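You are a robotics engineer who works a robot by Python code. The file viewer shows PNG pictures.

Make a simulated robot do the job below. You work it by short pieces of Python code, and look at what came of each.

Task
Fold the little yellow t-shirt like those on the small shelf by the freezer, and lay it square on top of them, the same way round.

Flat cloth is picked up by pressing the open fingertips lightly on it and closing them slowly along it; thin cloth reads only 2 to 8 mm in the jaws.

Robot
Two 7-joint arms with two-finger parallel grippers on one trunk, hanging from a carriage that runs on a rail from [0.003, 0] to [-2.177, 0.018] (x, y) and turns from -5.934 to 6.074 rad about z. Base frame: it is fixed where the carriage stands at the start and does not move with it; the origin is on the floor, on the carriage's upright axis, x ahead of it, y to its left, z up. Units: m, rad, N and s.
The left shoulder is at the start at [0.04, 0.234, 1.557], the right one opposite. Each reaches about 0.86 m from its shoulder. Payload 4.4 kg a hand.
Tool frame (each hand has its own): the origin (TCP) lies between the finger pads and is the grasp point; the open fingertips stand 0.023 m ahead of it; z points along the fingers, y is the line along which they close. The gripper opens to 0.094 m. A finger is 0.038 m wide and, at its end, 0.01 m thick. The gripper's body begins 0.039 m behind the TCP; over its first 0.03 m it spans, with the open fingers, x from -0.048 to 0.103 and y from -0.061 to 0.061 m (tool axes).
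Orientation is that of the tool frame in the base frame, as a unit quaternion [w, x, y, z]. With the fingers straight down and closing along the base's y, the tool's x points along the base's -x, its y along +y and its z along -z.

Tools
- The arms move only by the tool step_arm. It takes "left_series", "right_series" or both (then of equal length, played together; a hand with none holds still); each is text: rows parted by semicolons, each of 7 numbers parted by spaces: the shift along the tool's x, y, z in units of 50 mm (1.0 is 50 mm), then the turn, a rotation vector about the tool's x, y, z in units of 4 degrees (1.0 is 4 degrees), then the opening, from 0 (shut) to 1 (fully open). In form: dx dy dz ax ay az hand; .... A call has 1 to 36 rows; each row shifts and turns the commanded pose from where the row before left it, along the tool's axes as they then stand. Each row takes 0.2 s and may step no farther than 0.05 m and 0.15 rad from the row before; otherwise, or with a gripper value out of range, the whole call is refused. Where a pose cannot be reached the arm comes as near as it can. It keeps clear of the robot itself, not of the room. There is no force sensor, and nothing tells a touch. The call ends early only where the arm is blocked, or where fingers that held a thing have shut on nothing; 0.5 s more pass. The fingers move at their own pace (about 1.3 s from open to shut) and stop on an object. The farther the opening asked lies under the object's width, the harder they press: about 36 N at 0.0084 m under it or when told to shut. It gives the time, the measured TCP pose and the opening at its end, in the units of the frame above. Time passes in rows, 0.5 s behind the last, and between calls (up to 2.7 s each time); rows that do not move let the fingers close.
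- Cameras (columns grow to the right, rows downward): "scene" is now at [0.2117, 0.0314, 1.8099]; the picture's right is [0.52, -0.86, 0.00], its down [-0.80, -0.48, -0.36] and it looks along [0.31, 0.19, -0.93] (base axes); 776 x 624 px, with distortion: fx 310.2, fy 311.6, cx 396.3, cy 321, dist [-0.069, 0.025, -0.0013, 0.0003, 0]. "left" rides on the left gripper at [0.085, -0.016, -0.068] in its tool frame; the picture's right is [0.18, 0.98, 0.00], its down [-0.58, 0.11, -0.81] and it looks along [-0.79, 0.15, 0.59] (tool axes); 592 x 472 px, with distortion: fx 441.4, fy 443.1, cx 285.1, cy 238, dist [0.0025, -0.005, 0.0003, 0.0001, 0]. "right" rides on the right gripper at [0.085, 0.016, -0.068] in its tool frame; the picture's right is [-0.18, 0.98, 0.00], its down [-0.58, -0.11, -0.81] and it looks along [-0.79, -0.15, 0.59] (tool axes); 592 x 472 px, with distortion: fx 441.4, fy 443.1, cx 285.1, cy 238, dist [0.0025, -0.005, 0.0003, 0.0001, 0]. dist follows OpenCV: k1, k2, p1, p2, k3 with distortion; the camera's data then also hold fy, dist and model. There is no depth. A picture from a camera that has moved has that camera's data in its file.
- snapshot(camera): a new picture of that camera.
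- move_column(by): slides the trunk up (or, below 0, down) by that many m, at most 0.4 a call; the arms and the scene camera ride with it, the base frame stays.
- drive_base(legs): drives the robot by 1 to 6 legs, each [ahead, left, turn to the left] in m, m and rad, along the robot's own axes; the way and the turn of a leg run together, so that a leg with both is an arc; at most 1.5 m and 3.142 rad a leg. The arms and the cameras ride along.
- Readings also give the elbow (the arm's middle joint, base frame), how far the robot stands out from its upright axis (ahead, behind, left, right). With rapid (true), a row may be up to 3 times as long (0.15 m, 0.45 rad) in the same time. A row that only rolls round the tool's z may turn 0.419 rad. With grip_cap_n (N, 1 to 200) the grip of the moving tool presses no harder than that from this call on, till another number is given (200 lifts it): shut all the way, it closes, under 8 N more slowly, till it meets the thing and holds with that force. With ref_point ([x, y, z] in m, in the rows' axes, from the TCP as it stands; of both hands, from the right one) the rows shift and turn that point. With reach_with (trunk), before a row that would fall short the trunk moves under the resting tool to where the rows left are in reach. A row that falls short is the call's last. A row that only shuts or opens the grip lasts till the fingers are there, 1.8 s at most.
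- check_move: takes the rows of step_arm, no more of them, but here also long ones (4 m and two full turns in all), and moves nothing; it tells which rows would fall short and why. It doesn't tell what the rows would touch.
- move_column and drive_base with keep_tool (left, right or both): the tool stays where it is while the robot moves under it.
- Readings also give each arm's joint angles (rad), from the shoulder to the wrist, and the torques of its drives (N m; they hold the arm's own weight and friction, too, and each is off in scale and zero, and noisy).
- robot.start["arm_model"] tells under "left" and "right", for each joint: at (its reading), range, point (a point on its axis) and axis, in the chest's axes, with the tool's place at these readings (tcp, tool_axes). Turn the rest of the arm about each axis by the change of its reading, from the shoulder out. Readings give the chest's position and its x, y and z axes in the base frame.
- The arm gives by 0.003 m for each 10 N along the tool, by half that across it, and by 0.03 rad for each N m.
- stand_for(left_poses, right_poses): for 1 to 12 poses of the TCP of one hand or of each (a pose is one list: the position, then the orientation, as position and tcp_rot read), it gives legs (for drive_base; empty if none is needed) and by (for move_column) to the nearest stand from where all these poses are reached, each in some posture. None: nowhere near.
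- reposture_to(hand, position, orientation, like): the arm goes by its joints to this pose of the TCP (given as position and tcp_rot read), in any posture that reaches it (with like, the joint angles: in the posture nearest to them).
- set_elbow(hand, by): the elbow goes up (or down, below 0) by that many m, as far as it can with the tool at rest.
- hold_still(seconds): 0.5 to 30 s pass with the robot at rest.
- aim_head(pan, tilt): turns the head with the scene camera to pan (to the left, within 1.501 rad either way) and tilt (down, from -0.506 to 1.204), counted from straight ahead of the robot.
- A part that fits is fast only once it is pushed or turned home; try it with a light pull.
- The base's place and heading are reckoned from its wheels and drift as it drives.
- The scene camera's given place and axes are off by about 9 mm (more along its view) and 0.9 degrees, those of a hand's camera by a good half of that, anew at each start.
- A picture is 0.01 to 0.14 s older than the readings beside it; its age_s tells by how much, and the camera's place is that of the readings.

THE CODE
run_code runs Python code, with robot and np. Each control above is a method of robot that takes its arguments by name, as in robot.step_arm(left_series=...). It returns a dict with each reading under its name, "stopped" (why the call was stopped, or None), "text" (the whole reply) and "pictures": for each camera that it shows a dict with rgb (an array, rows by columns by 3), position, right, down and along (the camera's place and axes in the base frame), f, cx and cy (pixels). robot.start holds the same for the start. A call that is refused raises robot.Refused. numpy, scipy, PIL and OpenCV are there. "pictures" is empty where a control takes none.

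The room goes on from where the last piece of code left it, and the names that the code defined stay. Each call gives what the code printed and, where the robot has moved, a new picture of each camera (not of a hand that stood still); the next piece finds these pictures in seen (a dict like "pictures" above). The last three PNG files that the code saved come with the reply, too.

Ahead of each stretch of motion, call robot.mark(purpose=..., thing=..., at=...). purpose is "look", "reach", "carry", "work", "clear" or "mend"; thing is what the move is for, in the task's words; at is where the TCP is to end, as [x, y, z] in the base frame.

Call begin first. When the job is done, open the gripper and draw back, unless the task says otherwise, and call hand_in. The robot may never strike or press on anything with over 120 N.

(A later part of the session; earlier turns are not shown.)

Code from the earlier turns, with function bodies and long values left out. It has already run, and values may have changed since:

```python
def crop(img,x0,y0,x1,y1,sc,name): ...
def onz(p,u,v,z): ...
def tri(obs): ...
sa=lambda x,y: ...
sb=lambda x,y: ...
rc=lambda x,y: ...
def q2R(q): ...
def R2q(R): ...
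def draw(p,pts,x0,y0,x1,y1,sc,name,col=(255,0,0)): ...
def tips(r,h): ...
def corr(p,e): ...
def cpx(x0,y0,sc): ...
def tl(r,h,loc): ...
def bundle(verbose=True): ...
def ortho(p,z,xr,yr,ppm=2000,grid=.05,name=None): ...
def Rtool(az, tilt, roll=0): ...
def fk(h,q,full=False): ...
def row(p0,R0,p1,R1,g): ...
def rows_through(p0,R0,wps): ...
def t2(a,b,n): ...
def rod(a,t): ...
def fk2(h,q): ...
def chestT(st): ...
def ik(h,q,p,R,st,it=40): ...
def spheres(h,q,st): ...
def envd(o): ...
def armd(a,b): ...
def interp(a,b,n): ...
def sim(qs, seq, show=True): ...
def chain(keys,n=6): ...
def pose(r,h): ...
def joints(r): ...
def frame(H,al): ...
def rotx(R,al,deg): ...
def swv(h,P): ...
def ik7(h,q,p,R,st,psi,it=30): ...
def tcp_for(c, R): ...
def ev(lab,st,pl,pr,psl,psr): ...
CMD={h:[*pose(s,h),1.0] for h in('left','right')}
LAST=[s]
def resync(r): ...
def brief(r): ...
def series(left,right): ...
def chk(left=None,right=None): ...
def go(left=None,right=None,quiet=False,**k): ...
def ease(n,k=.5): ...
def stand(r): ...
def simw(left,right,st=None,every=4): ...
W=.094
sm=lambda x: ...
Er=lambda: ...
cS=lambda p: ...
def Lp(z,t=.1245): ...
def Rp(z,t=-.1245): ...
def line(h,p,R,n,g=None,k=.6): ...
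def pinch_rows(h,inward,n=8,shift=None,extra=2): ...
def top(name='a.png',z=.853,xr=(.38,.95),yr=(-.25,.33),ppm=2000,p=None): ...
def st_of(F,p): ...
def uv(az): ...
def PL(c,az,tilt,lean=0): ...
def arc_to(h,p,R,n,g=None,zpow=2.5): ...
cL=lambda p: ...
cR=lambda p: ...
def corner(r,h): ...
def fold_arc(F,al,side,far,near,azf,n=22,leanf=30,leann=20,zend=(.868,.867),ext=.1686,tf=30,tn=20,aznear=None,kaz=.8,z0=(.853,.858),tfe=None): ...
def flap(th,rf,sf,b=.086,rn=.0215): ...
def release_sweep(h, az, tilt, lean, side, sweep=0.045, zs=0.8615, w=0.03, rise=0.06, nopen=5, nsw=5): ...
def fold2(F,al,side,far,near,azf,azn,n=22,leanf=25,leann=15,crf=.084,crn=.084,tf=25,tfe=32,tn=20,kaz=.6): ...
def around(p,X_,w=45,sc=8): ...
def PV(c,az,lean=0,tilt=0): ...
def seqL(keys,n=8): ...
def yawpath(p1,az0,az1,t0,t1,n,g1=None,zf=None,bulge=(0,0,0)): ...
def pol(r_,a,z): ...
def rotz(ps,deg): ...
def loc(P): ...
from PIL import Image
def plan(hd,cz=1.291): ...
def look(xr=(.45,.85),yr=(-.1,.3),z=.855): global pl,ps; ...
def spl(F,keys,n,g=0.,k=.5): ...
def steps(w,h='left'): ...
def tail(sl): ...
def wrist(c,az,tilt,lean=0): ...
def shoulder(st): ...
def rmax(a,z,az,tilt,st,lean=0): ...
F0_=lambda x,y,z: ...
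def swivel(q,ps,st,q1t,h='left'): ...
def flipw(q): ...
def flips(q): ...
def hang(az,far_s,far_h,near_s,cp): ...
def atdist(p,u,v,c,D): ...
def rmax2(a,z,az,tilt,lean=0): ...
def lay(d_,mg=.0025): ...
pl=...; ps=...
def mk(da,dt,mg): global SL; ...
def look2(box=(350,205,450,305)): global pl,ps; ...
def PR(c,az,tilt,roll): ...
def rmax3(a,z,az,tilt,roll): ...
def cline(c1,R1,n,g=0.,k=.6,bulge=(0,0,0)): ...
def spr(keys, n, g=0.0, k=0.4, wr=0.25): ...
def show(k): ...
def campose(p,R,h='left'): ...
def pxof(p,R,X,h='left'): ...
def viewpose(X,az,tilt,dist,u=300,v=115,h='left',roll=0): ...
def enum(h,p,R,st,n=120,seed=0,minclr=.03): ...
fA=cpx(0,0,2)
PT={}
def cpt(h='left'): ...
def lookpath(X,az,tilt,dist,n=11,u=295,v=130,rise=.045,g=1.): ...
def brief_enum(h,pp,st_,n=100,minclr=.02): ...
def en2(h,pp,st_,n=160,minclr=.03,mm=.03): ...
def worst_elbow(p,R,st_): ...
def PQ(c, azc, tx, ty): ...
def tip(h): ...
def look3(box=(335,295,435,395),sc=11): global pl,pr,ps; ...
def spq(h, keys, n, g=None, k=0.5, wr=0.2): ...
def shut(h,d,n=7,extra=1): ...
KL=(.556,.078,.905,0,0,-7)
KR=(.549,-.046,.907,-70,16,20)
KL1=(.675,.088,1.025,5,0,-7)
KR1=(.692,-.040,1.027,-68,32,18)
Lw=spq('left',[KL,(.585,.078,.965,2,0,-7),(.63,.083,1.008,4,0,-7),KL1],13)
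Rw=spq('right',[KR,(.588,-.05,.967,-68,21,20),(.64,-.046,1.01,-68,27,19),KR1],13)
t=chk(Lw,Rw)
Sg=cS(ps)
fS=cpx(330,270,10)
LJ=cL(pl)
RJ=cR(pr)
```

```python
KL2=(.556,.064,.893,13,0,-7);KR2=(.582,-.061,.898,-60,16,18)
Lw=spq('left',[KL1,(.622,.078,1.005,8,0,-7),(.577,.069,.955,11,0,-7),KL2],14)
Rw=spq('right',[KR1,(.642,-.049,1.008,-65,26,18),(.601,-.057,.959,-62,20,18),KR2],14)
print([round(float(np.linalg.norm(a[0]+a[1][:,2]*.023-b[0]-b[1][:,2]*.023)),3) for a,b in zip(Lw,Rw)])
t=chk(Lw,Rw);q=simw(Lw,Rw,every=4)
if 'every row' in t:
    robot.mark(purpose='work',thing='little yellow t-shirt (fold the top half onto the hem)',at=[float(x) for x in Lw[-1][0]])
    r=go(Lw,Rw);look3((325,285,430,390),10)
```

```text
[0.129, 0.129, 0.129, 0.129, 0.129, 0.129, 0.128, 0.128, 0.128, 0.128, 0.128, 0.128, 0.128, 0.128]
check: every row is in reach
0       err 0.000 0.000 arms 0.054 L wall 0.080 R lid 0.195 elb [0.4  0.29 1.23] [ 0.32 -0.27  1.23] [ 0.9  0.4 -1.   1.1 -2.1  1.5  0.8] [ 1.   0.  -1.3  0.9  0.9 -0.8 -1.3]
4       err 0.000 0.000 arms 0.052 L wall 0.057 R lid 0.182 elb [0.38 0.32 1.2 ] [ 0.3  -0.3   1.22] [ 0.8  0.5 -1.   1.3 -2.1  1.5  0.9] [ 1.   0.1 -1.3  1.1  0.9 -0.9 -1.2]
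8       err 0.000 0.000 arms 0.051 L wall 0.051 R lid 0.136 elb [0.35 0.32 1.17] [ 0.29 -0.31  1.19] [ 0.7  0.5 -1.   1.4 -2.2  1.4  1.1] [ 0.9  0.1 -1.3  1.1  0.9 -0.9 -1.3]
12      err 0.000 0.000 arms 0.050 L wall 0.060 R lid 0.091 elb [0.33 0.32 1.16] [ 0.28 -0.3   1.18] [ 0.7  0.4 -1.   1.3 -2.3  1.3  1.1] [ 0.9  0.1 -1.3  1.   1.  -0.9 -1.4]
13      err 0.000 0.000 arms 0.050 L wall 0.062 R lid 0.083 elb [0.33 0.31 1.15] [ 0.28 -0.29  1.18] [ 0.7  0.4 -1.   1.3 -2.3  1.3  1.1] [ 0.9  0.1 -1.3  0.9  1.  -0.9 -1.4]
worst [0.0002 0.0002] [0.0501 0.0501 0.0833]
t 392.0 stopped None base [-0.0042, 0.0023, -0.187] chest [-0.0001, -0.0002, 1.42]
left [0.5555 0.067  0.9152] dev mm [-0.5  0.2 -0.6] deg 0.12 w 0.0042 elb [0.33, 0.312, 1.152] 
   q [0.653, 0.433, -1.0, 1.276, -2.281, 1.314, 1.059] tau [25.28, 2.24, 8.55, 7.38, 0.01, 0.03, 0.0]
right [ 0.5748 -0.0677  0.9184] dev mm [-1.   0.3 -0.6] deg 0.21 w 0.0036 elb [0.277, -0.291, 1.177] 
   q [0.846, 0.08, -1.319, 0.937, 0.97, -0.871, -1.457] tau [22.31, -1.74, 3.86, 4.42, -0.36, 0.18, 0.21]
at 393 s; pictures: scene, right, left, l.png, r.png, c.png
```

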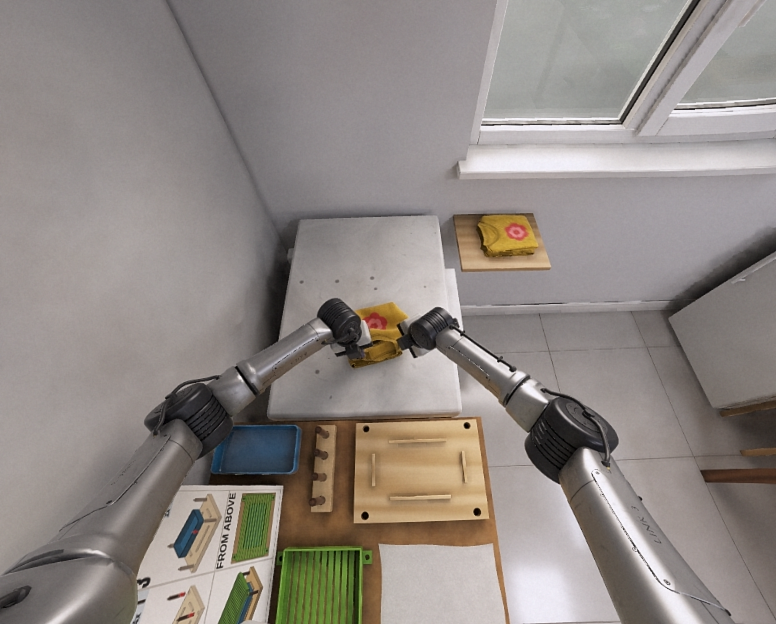

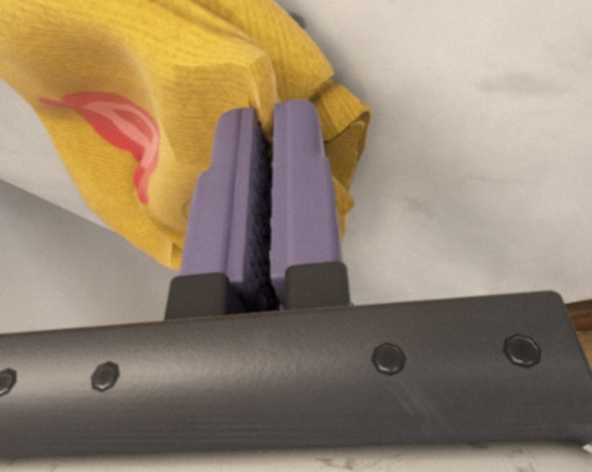

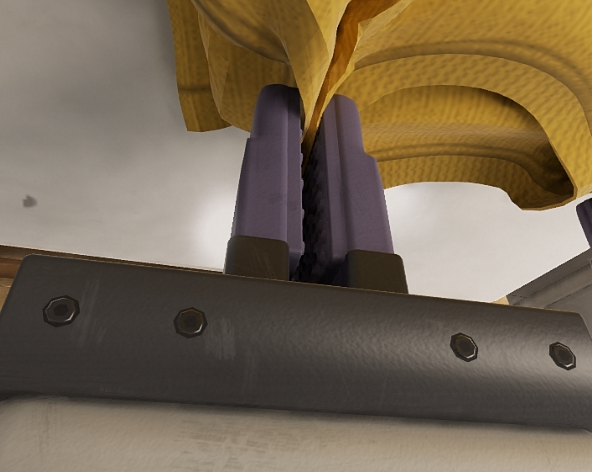

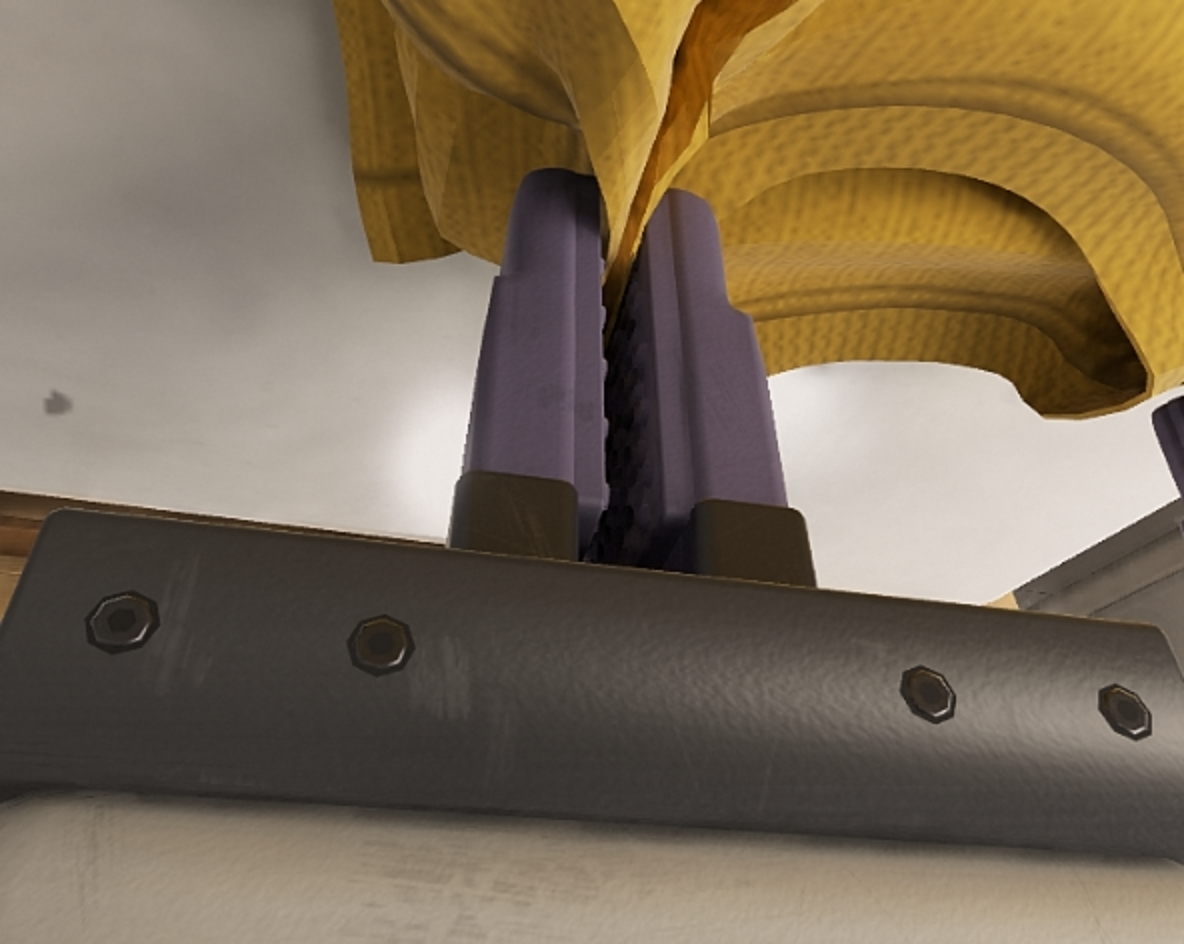

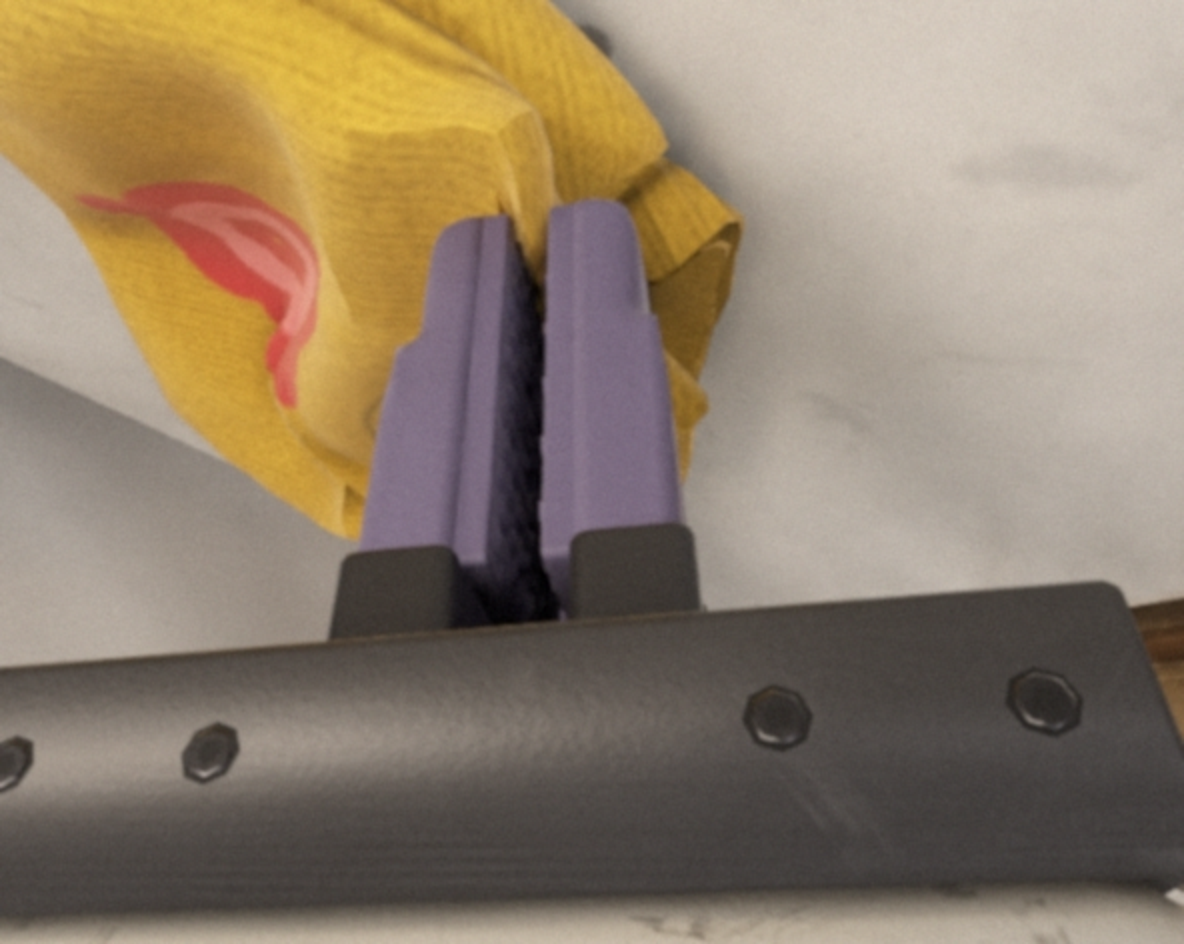

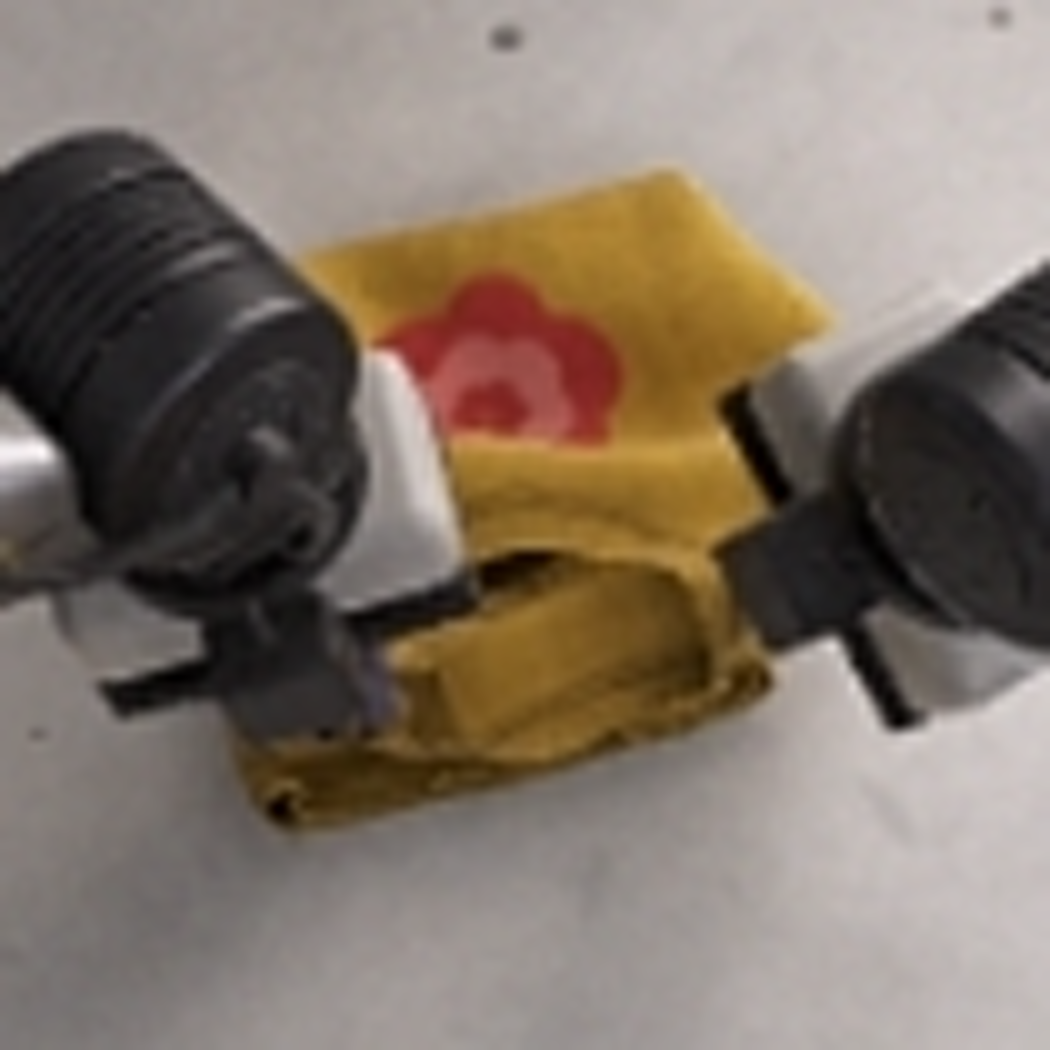

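```python
Sg=cS(ps);fS=cpx(325,285,10);RJ=cR(pr);LJ=cL(pl)
O=np.array([.542,.002,0]);U=uv(13);V=uv(103)
st2=lambda X:np.round([(X-O)@U,(X-O)@V,X[2]],3)
for nm,u,z in(('hemL',(290,830),.856),('hemR',(770,685),.858),('foldR',(675,168),.862),('bulge',(835,322),.868),('foldL?',(295,260),.865),('flower',(490,405),.868),('backcollar',(540,760),.888),('frontcollar',(540,552),.893)):
    print(nm,st2(onz(Sg,*fS(*u),z)))
print('sleeve tip',[st2(onz(LJ,*fA(440,240),z)) for z in(.865,.875)],'hemL',st2(onz(LJ,*fA(375,262),.858)))
print('R hem corner',st2(onz(RJ,*fA(742,218),.862)),'R corner2',[st2(onz(RJ,*fA(665,150),z)) for z in(.865,.875)])
print(st2(tip('left')),st2(tip('right')))
```

```text
hemL [0.001 0.082 0.856]
hemR [ 0.006 -0.057  0.858]
foldR [ 0.174 -0.075  0.862]
bulge [ 0.107 -0.106  0.868]
foldL? [0.172 0.044 0.865]
flower [ 0.107 -0.001  0.868]
backcollar [-0.01   0.011  0.888]
frontcollar [ 0.047 -0.003  0.893]
sleeve tip [array([0.011, 0.077, 0.865]), array([0.02 , 0.078, 0.875])] hemL [-0.001  0.088  0.858]
R hem corner [ 0.004 -0.06   0.862] R corner2 [array([ 0.019, -0.072,  0.865]), array([ 0.017, -0.083,  0.875])]
[0.028 0.057 0.893] [ 0.025 -0.07   0.898]
at 393 s; pictures: none, as the robot has not moved
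```

```python
def relq(h,K,out,zs,sweep,w=.024,nopen=4,nsw=3):
    c0=np.array(K[:3]);o=np.array(out);rows=[]
    for i in range(1,nopen+1):
        f=i/nopen;c=c0+o*(w/2)*np.clip((i-1)/(nopen-1),0,1);c[2]=c0[2]+(zs-c0[2])*f
        rows.append((*PQ(c,*K[3:]),min(1,f*1.25)*w/W))
    for i in range(1,nsw+1): rows.append((*PQ(c+o*sweep*i/nsw,*K[3:]),w/W))
    return rows,(*(c+o*sweep),*K[3:])
KL3=(*(O+U*.026+V*.060+[0,0,.874]),13,0,-7);KR3=(*(O+U*.023-V*.068+[0,0,.879]),-60,16,18)
Lw=spq('left',[KL2,KL3],3);Rw=spq('right',[KR2,KR3],3)
a,KLe=relq('left',KL3,V,.871,.026);b,KRe=relq('right',KR3,uv(228),.877,.024)
sv={h:list(CMD[h]) for h in CMD};CMD['left']=list(a[-1]);CMD['right']=list(b[-1])
KLh=(.66,.075,1.05,5,22,0)
a2=spq('left',[KLe,(KLe[0]+.003,KLe[1]+.002,.905,13,0,-4),(.60,.09,.98,10,6,0),KLh],10,g=1.)
b2=spq('right',[KRe,(KRe[0]-.003,KRe[1]-.006,.91,-60,16,18),(.52,-.16,.99,-50,17,10),(.49,-.24,1.07,-40,18,5)],10,g=.04/W)
CMD.update(sv)
Lw+=a+a2;Rw+=b+b2
print(steps(Lw),steps(Rw,'right'),max(worst_elbow(*w_[:2],stand(LAST[0])) for w_ in Lw));t=chk(Lw,Rw);q=simw(Lw,Rw,every=3)
```

```text
(np.float64(0.0293), 0.076) (np.float64(0.0346), 0.093) 0.376
check: every row is in reach
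0       err 0.000 0.000 arms 0.050 L poster 0.064 R lid 0.078 elb [0.33 0.31 1.15] [ 0.28 -0.29  1.18] [ 0.6  0.4 -1.   1.3 -2.3  1.3  1.1] [ 0.8  0.1 -1.3  0.9  1.  -0.9 -1.5]
3       err 0.000 0.000 arms 0.050 L poster 0.063 R lid 0.064 elb [0.33 0.31 1.15] [ 0.28 -0.28  1.17] [ 0.6  0.4 -1.   1.2 -2.3  1.3  1. ] [ 0.8  0.1 -1.3  0.9  1.  -0.8 -1.5]
6       err 0.000 0.000 arms 0.070 L poster 0.055 R lid 0.062 elb [0.32 0.32 1.15] [ 0.27 -0.29  1.17] [ 0.6  0.4 -1.   1.2 -2.3  1.3  1. ] [ 0.8  0.1 -1.3  0.9  1.  -0.8 -1.5]
9       err 0.000 0.000 arms 0.112 L poster 0.036 R lid 0.062 elb [0.32 0.34 1.15] [ 0.26 -0.32  1.16] [ 0.6  0.5 -1.   1.3 -2.3  1.3  1. ] [ 0.8  0.2 -1.3  1.   0.9 -0.8 -1.4]
12      err 0.000 0.000 arms 0.124 L wall 0.030 R table 0.121 elb [0.33 0.35 1.17] [ 0.26 -0.37  1.18] [ 0.7  0.5 -1.   1.4 -2.3  1.4  1.1] [ 0.8  0.3 -1.3  1.3  0.9 -1.  -1.3]
15      err 0.000 0.000 arms 0.171 L wall 0.046 R table 0.160 elb [0.36 0.33 1.19] [ 0.24 -0.44  1.22] [ 0.8  0.5 -1.   1.4 -2.3  1.5  1.1] [ 0.9  0.5 -1.4  1.6  0.9 -1.2 -1.3]
18      err 0.000 0.000 arms 0.214 L wall 0.049 R table 0.193 elb [0.38 0.33 1.21] [ 0.22 -0.49  1.26] [ 0.9  0.5 -1.   1.4 -2.5  1.4  1.1] [ 1.   0.7 -1.4  1.8  0.9 -1.3 -1.4]
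19      err 0.000 0.000 arms 0.222 L wall 0.049 R table 0.200 elb [0.38 0.33 1.22] [ 0.22 -0.5   1.27] [ 0.9  0.5 -1.   1.5 -2.5  1.4  1.1] [ 1.   0.7 -1.4  1.9  0.9 -1.3 -1.5]
worst [0.0001 0.0001] [0.0502 0.0296 0.0622]
at 393 s; pictures: scene
```

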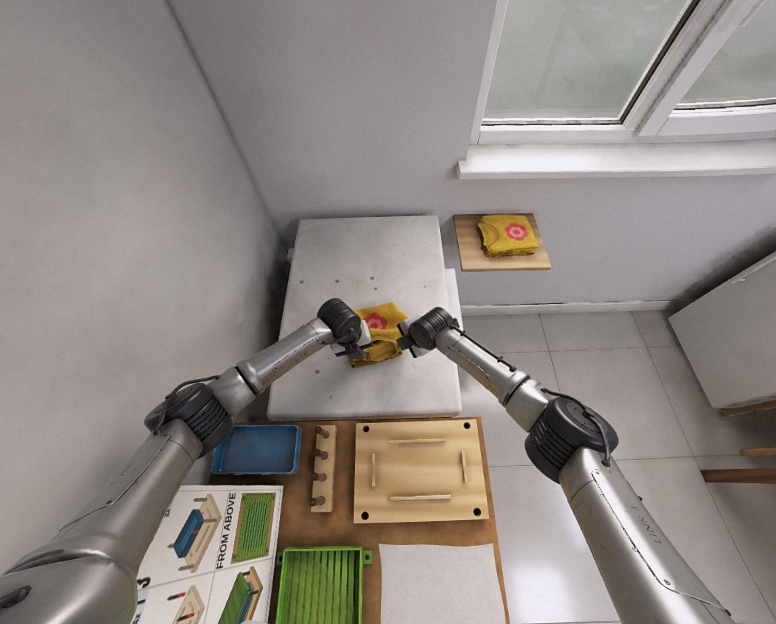

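```python
Lw=spq('left',[KL2,KL3],3);Rw=spq('right',[KR2,KR3],3)
a,KLe=relq('left',KL3,V,.871,.026)
a=[(*PQ(p_+R_[:,2]*.023,13,0,-7+12*(i+1)/len(a)),g_) for i,(p_,R_,g_) in enumerate(a)];KLe=(*KLe[:3],13,0,5)
sv={h:list(CMD[h]) for h in CMD};CMD['left']=list(a[-1]);CMD['right']=list(b[-1])
pv,Rv=viewpose((.63,.028,.865),10,22,.33,u=290,v=135);cv_=pv+Rv[:,2]*.023;print(cv_)
a2=spq('left',[KLe,(KLe[0]+.003,KLe[1]+.002,.905,13,0,5),(.60,.085,.98,10,7,3),(*cv_,10,21.7,3.8)],10,g=1.)
b2=spq('right',[KRe,(KRe[0]-.003,KRe[1]-.006,.91,-60,16,18),(.53,-.14,.96,-55,17,14),(.51,-.19,1.0,-48,18,10)],10,g=.04/W)
CMD.update(sv)
Lw+=a+a2;Rw+=b+b2
we=max(worst_elbow(*w_[:2],stand(LAST[0])) for w_ in Lw);print(we);t=chk(Lw,Rw);q=simw(Lw,Rw,every=6)
if 'every row' in t:
    robot.mark(purpose='clear',thing='little yellow t-shirt',at=[float(x) for x in Lw[-1][0]])
    r=go(Lw,Rw);look3((325,285,430,390),10);PK=pl;SK=ps
    ortho(cL(pl),.868,(.49,.77),(-.11,.17),4000,grid=.02,name='r.png')
```

```text
[0.6807 0.065  1.0599]
0.358
check: every row is in reach
0       err 0.000 0.000 arms 0.050 L poster 0.064 R lid 0.078 elb [0.33 0.31 1.15] [ 0.28 -0.29  1.18] [ 0.6  0.4 -1.   1.3 -2.3  1.3  1.1] [ 0.8  0.1 -1.3  0.9  1.  -0.9 -1.5]
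6       err 0.000 0.000 arms 0.060 L poster 0.071 R lid 0.062 elb [0.33 0.3  1.15] [ 0.27 -0.29  1.17] [ 0.7  0.4 -1.1  1.2 -2.4  1.3  1.1] [ 0.8  0.1 -1.3  0.9  1.  -0.8 -1.5]
12      err 0.000 0.000 arms 0.103 L wall 0.045 R lid 0.103 elb [0.34 0.33 1.17] [ 0.26 -0.35  1.18] [ 0.7  0.5 -1.1  1.4 -2.4  1.5  1.1] [ 0.8  0.2 -1.3  1.2  0.9 -0.9 -1.3]
18      err 0.000 0.000 arms 0.184 L wall 0.073 R table 0.149 elb [0.39 0.3  1.22] [ 0.23 -0.45  1.22] [ 0.9  0.4 -1.   1.4 -2.5  1.5  1.1] [ 0.9  0.5 -1.4  1.6  0.9 -1.1 -1.4]
19      err 0.000 0.000 arms 0.194 L wall 0.077 R table 0.153 elb [0.4  0.3  1.23] [ 0.23 -0.46  1.22] [ 0.9  0.4 -1.   1.3 -2.5  1.5  1.1] [ 0.9  0.6 -1.4  1.7  0.9 -1.1 -1.4]
worst [0.0002 0.0002] [0.048  0.0455 0.0622]
t 397.7 stopped None base [-0.0042, 0.0023, -0.187] chest [0.0, -0.0, 1.4194]
left [0.6728 0.0638 1.0807] dev mm [ 0.6  0.3 -0.5] deg 0.51 w 0.0938 elb [0.397, 0.299, 1.228] 
   q [0.949, 0.435, -1.054, 1.342, -2.501, 1.461, 1.103] tau [30.16, 1.59, 10.01, 6.43, -0.24, -0.1, -0.03]
right [ 0.5029 -0.1942  1.0214] dev mm [-0.  -0.3 -0.1] deg 0.21 w 0.0398 elb [0.231, -0.457, 1.225] 
   q [0.932, 0.555, -1.377, 1.658, 0.88, -1.129, -1.372] tau [20.92, 3.27, 6.33, 3.4, -0.51, 0.25, 0.13]
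at 398 s; pictures: scene, right, left, l.png, c.png, r.png
```

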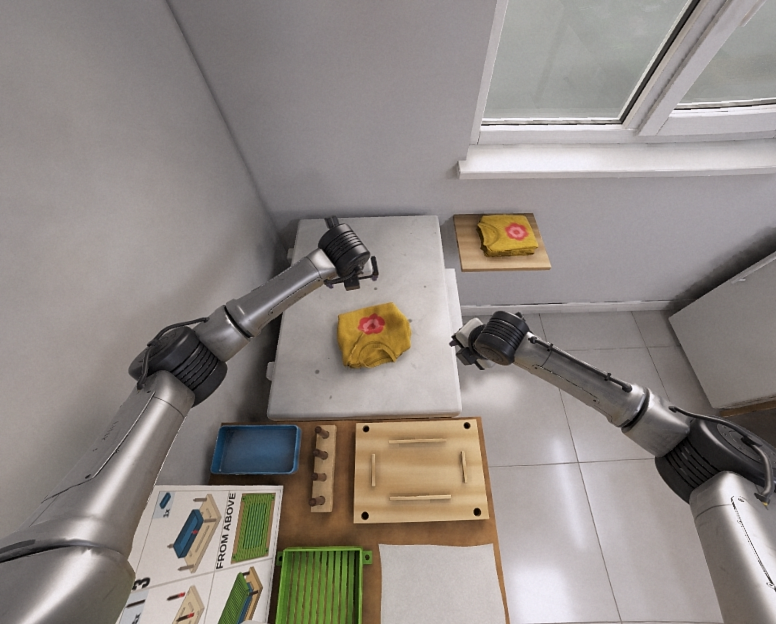

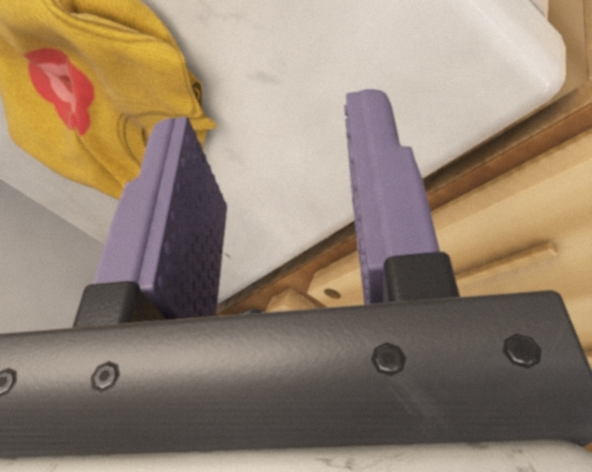

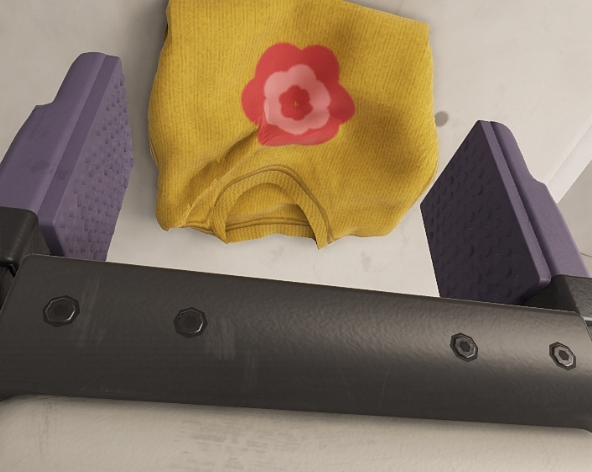

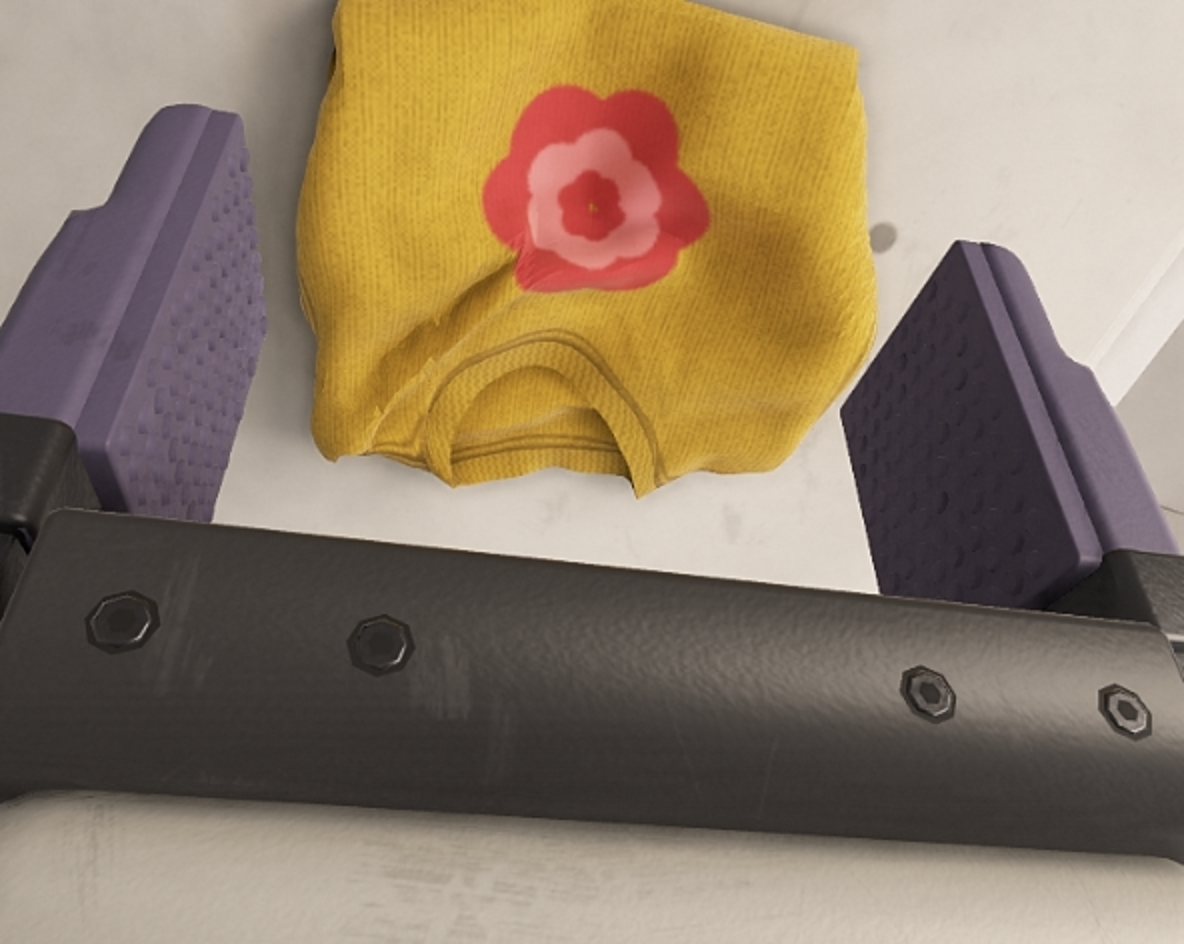

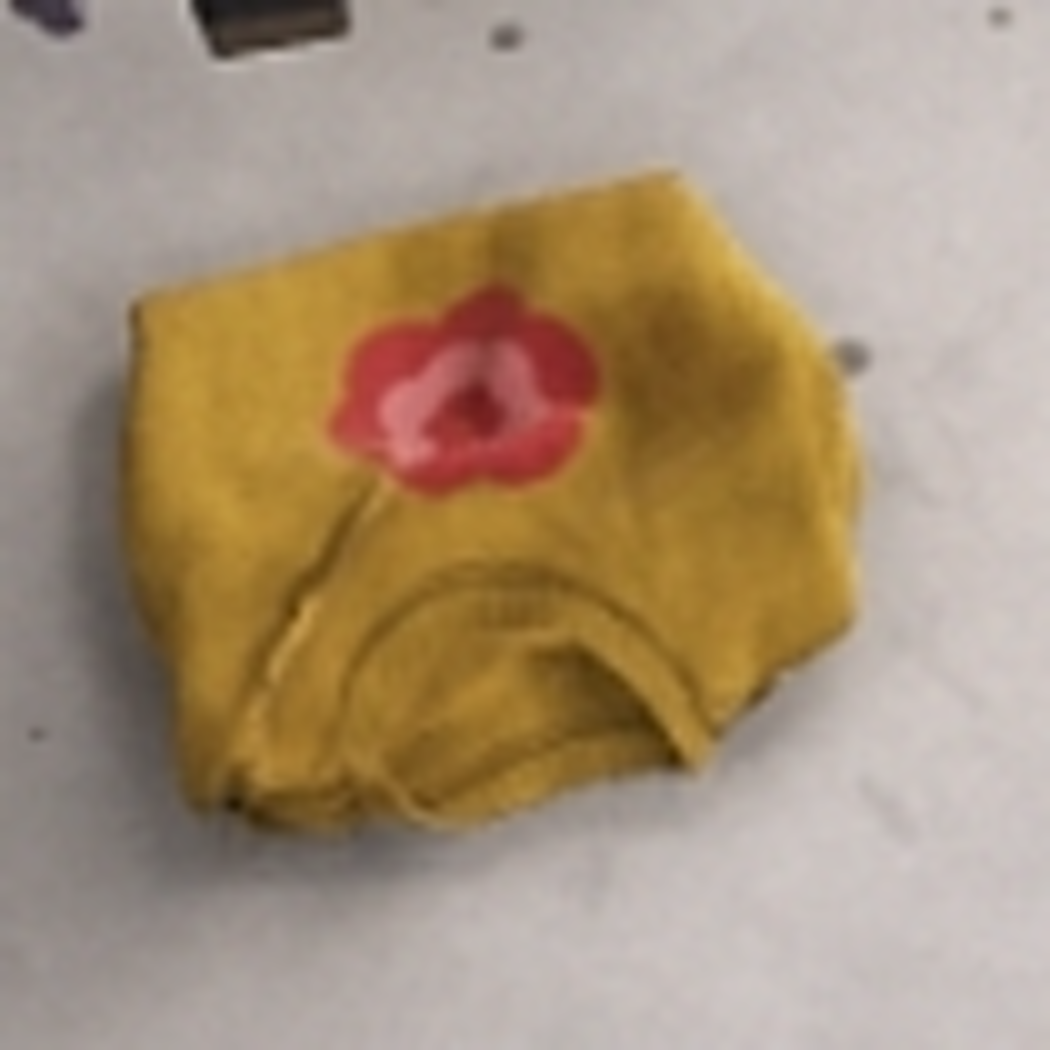

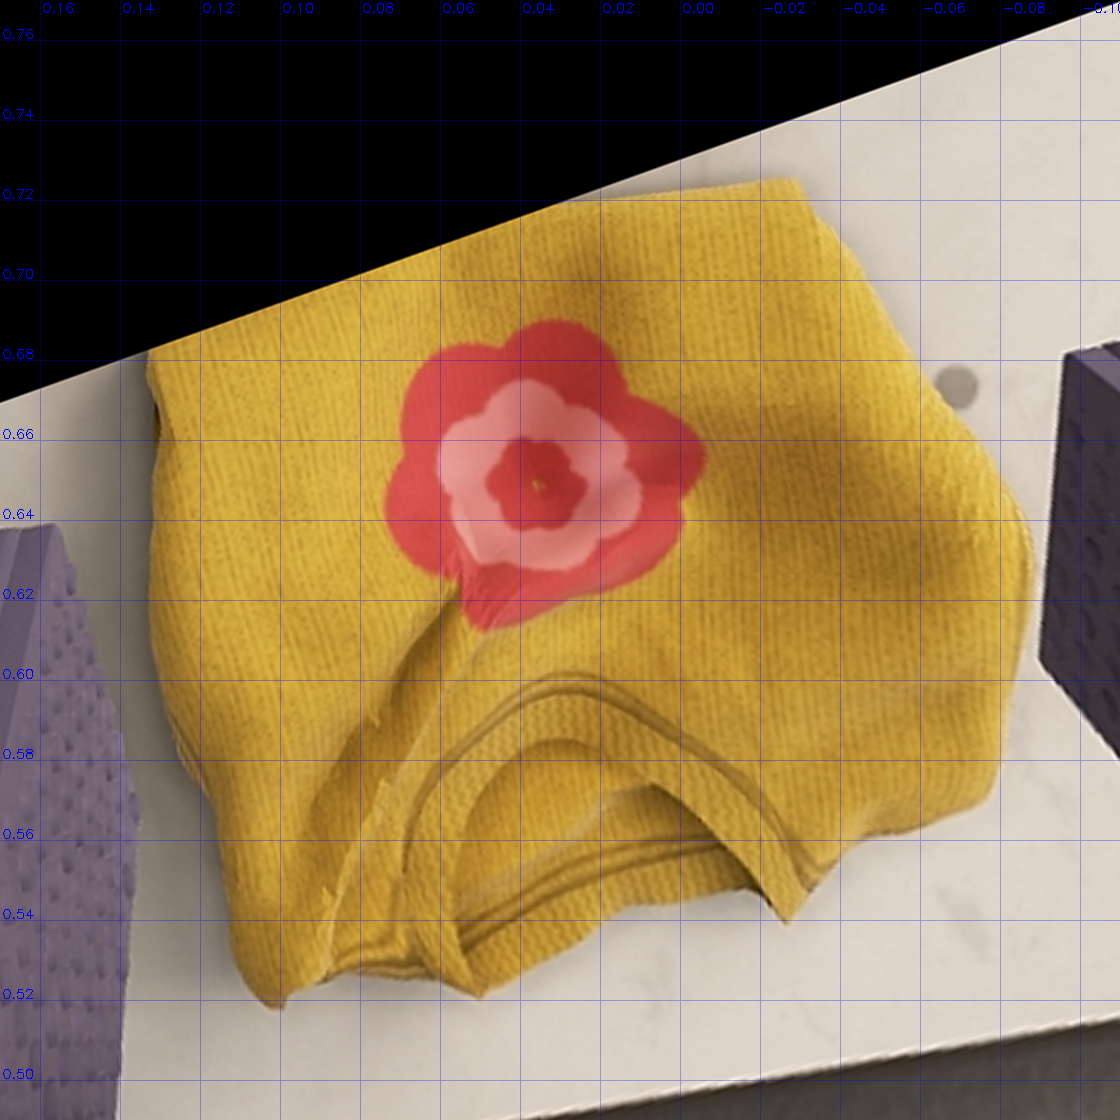

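```python
LK=cL(PK);Sg=cS(SK);fS=cpx(325,285,10);RK=cR(pr)
crop(pr['rgb'],0,0,260,230,5,'a.png')
obs={'flower':[(LK,*fA(593,207)),(Sg,*fS(475,408))],
'neckL':[(LK,*fA(456,487)),(Sg,*fS(420,828))],
'neckR':[(LK,*fA(641,497)),(Sg,*fS(700,772))],
'shL':[(LK,*fA(335,460)),(Sg,*fS(200,808))],
'shR':[(LK,*fA(775,468)),(Sg,*fS(855,620))],
'foldR':[(LK,*fA(858,48)),(Sg,*fS(678,172))],
'frontcollar':[(LK,*fA(545,335)),(Sg,*fS(500,572))],
'pleat':[(LK,*fA(432,360)),(Sg,*fS(305,610))],
'petal':[(LK,*fA(520,287)),(Sg,*fS(420,495))]}
for k_,o_ in obs.items():
    X_,e_=tri(o_);PT[k_]=X_;print(k_,X_.round(4),st2(X_),np.round(e_,4))
for nm,u in(('bulgeR',(860,440)),('bulgeR2',(825,335)),('bulgeL',(120,500)),('foldL',(135,300))): print(nm,st2(onz(Sg,*fS(*u),.866)))
for nm,u in(('bulgeR',(876,300)),('bulgeL',(297,240))): print(nm,st2(onz(LK,*fA(*u),.866)))
ims=[ortho(Sg,.868,(.49,.77),(-.11,.17),2500,grid=.02),ortho(Sg,.83,(.89,1.17),(-.60,-.32),2500,grid=.02)]
Image.fromarray(np.hstack([i_[:699,:699] for i_ in ims])).save('o.png')
```

```text
flower [0.6483 0.032  0.8619] [0.11  0.005 0.862] [0.0024 0.0024]
neckL [0.5196 0.0467 0.865 ] [-0.012  0.049  0.865] [0.0018 0.0018]
neckR [ 0.535  -0.0317  0.8588] [-0.014 -0.031  0.859] [0.0004 0.0004]
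shL [0.524  0.1012 0.877 ] [0.005 0.101 0.877] [0.0022 0.0022]
shR [ 0.5731 -0.0762  0.8709] [ 0.013 -0.083  0.871] [0.0008 0.0008]
foldR [ 0.7262 -0.0318  0.862 ] [ 0.172 -0.074  0.862] [0.0007 0.0007]
frontcollar [0.5959 0.0285 0.8595] [0.058 0.014 0.86 ] [0.0059 0.0059]
pleat [0.5795 0.075  0.8798] [0.053 0.063 0.88 ] [0.0008 0.0008]
petal [0.6154 0.0479 0.8732] [0.082 0.028 0.873] [0.0035 0.0035]
bulgeR [ 0.068 -0.102  0.866]
bulgeR2 [ 0.104 -0.102  0.866]
bulgeL [0.107 0.109 0.866]
foldL [0.171 0.093 0.866]
bulgeR [ 0.088 -0.105  0.866]
bulgeL [0.089 0.112 0.866]
at 398 s; pictures: a.png, o.png
```

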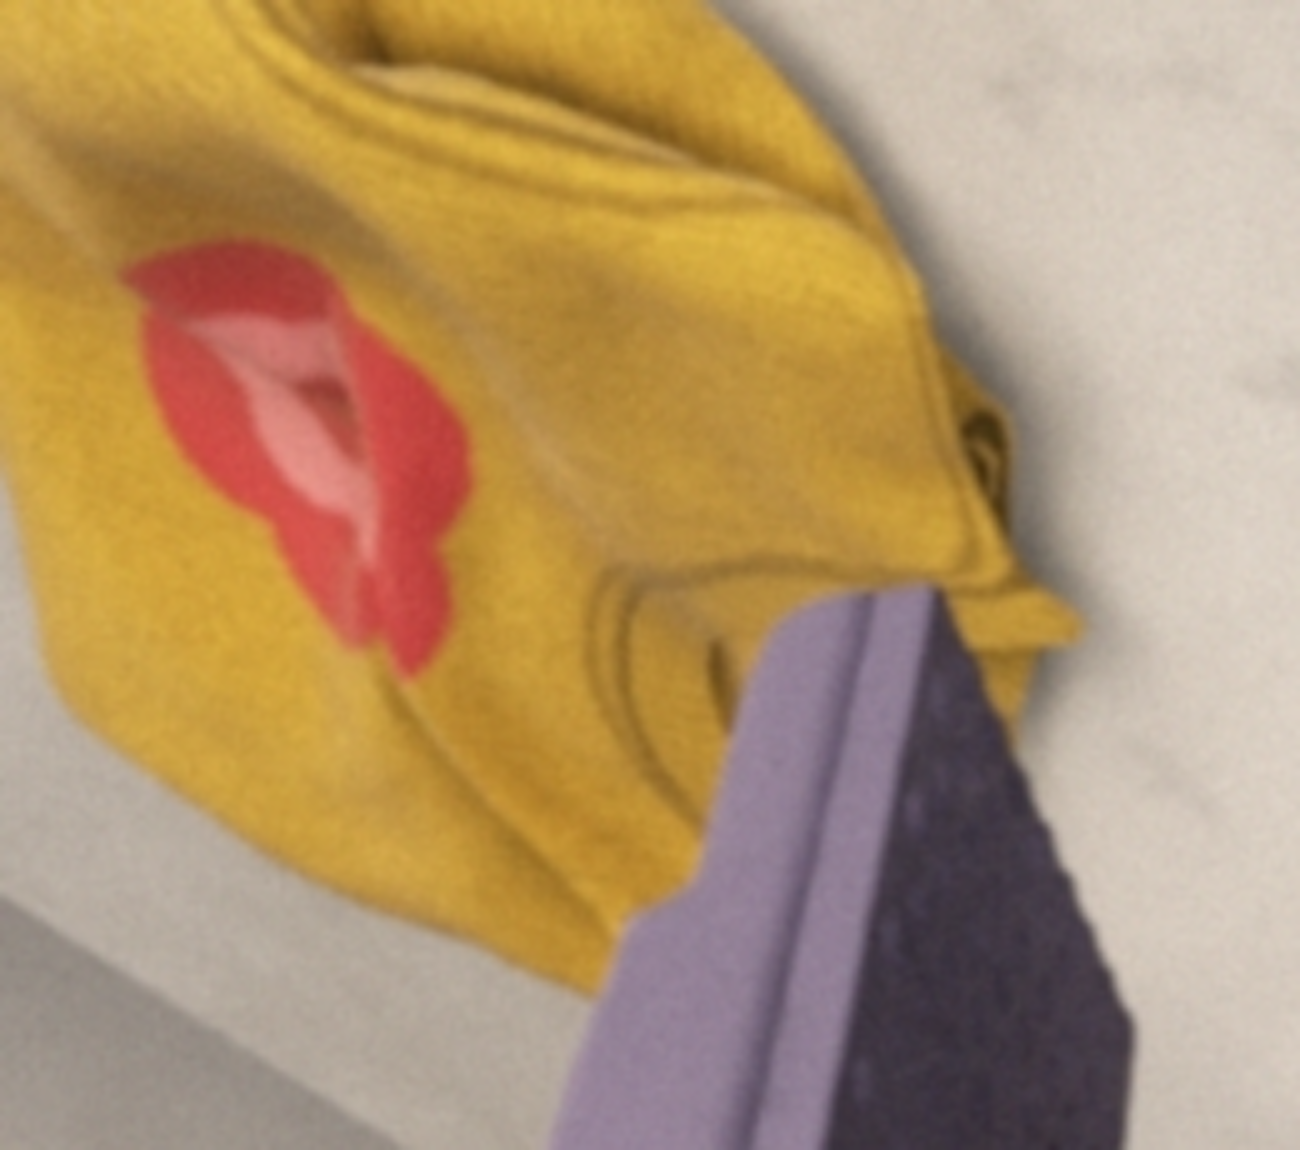

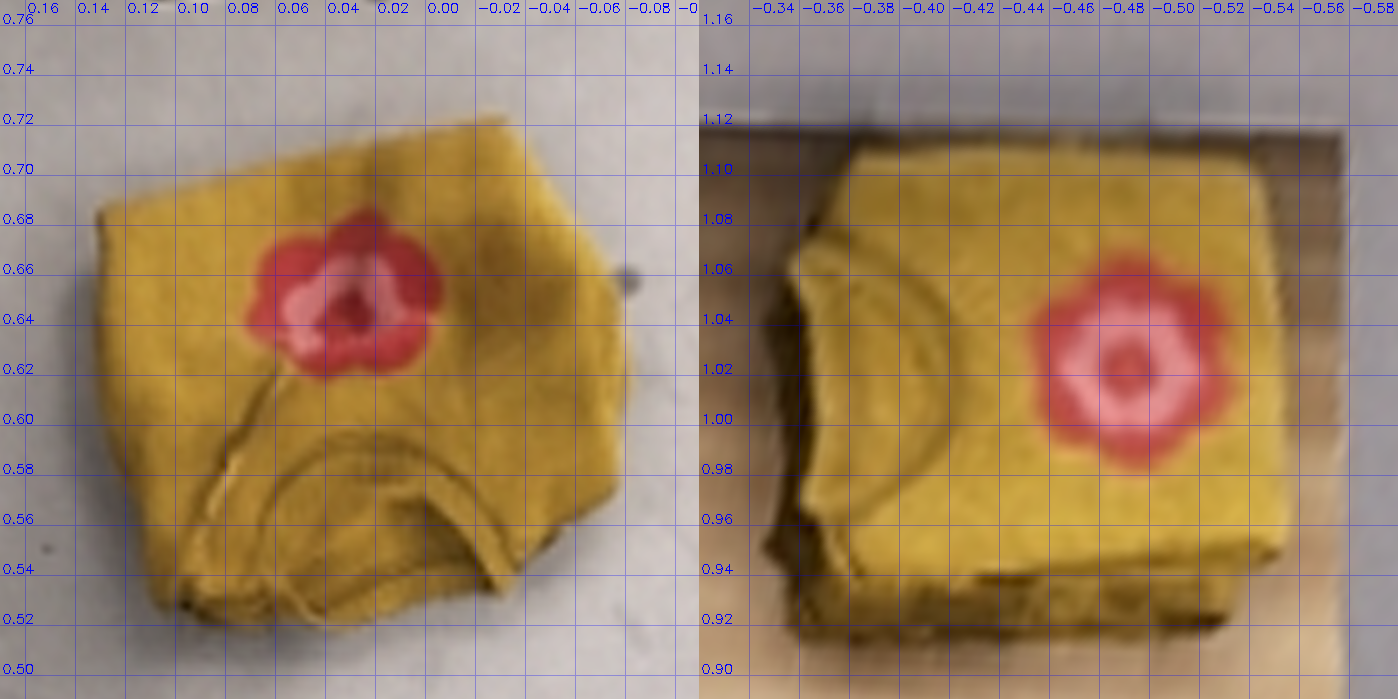

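```python
Fq=lambda s,t,z:tuple(O+U*s+V*t+[0,0,z])
r=LAST[0]
KLn=(*tip('left'),10,21.7,3.8);KRn=(*tip('right'),-48,18,10)
La=spq('left',[KLn,(*Fq(.10,.115,.96),12,8,3),(*Fq(.087,.131,.895),13,0,2),(*Fq(.085,.130,.860),13,0,2)],12,g=0.)
Ra=spq('right',[KRn,(*Fq(.03,-.17,.94),-12,10,18),(*Fq(.064,-.135,.88),8,4,22),(*Fq(.068,-.127,.858),13,3,24)],12,g=0.)
sv={h:list(CMD[h]) for h in CMD};CMD['left']=list(La[-1]);CMD['right']=list(Ra[-1])
Lb=spq('left',[(*Fq(.085,.130,.860),13,0,2),(*Fq(.085,.092,.862),13,0,2)],8)
Rb_=spq('right',[(*Fq(.068,-.127,.858),13,3,24),(*Fq(.068,-.095,.861),13,3,24),(*Fq(.068,-.068,.866),13,3,24)],8)
CMD.update(sv)
Lw=La+Lb;Rw=Ra+Rb_
print(steps(Lw),steps(Rw,'right'),max(worst_elbow(*w_[:2],stand(r)) for w_ in Lw));t=chk(Lw,Rw);q=simw(Lw,Rw,every=3)
```

```text
(np.float64(0.0245), 0.066) (np.float64(0.0234), 0.116) 0.379
check: right hand would fall short: row 9, 10, 11, 12 (row 9: joint 7 at its end (1 is at the shoulder); short by 0.015 m and 0.07 rad; the last pose is in reach with the trunk moved by -0.1 m; with reach_with the robot looks for a place from which the rows are in reach)
0       err 0.000 0.000 arms 0.190 L wall 0.067 R table 0.157 elb [0.39 0.31 1.22] [ 0.24 -0.45  1.23] [ 0.9  0.5 -1.1  1.4 -2.5  1.5  1.1] [ 0.9  0.5 -1.4  1.6  0.9 -1.1 -1.5]
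3       err 0.000 0.000 arms 0.183 L wall 0.036 R lid 0.163 elb [0.37 0.34 1.21] [ 0.27 -0.41  1.23] [ 0.8  0.5 -1.   1.4 -2.4  1.5  1.1] [ 1.   0.4 -1.4  1.3  1.1 -1.  -1.9]
6       err 0.000 0.000 arms 0.182 L wall 0.026 R lid 0.121 elb [0.35 0.35 1.19] [ 0.3  -0.33  1.22] [ 0.8  0.6 -1.   1.3 -2.4  1.4  1.1] [ 1.   0.2 -1.4  0.8  1.4 -1.  -2.6]
9       err 0.000 0.038 arms 0.166 L wall 0.047 R lid 0.085 elb [0.35 0.33 1.17] [ 0.32 -0.27  1.23] [ 0.7  0.5 -1.   1.1 -2.3  1.3  0.9] [ 1.   0.  -1.7  0.5  1.7 -0.8 -3. ]
12      err 0.000 0.063 arms 0.157 L wall 0.065 R lid 0.071 elb [0.35 0.31 1.17] [ 0.31 -0.28  1.22] [ 0.7  0.4 -1.   1.  -2.3  1.3  0.9] [ 1.   0.  -1.7  0.6  1.7 -0.8 -3. ]
15      err 0.000 0.057 arms 0.119 L lid 0.066 R lid 0.071 elb [0.35 0.3  1.17] [ 0.31 -0.26  1.22] [ 0.7  0.4 -1.1  1.  -2.3  1.3  0.9] [ 1.  -0.  -1.7  0.6  1.7 -0.8 -3. ]
18      err 0.000 0.050 arms 0.082 L lid 0.067 R lid 0.073 elb [0.35 0.28 1.17] [ 0.31 -0.24  1.22] [ 0.7  0.4 -1.1  1.  -2.3  1.3  0.9] [ 1.  -0.1 -1.7  0.5  1.7 -0.8 -3. ]
19      err 0.000 0.048 arms 0.075 L lid 0.067 R lid 0.073 elb [0.36 0.28 1.17] [ 0.31 -0.24  1.22] [ 0.8  0.4 -1.1  0.9 -2.3  1.3  0.9] [ 1.  -0.1 -1.7  0.5  1.7 -0.8 -3. ]
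worst [0.0002 0.0648] [0.0746 0.0251 0.0712]
at 398 s; pictures: scene
```

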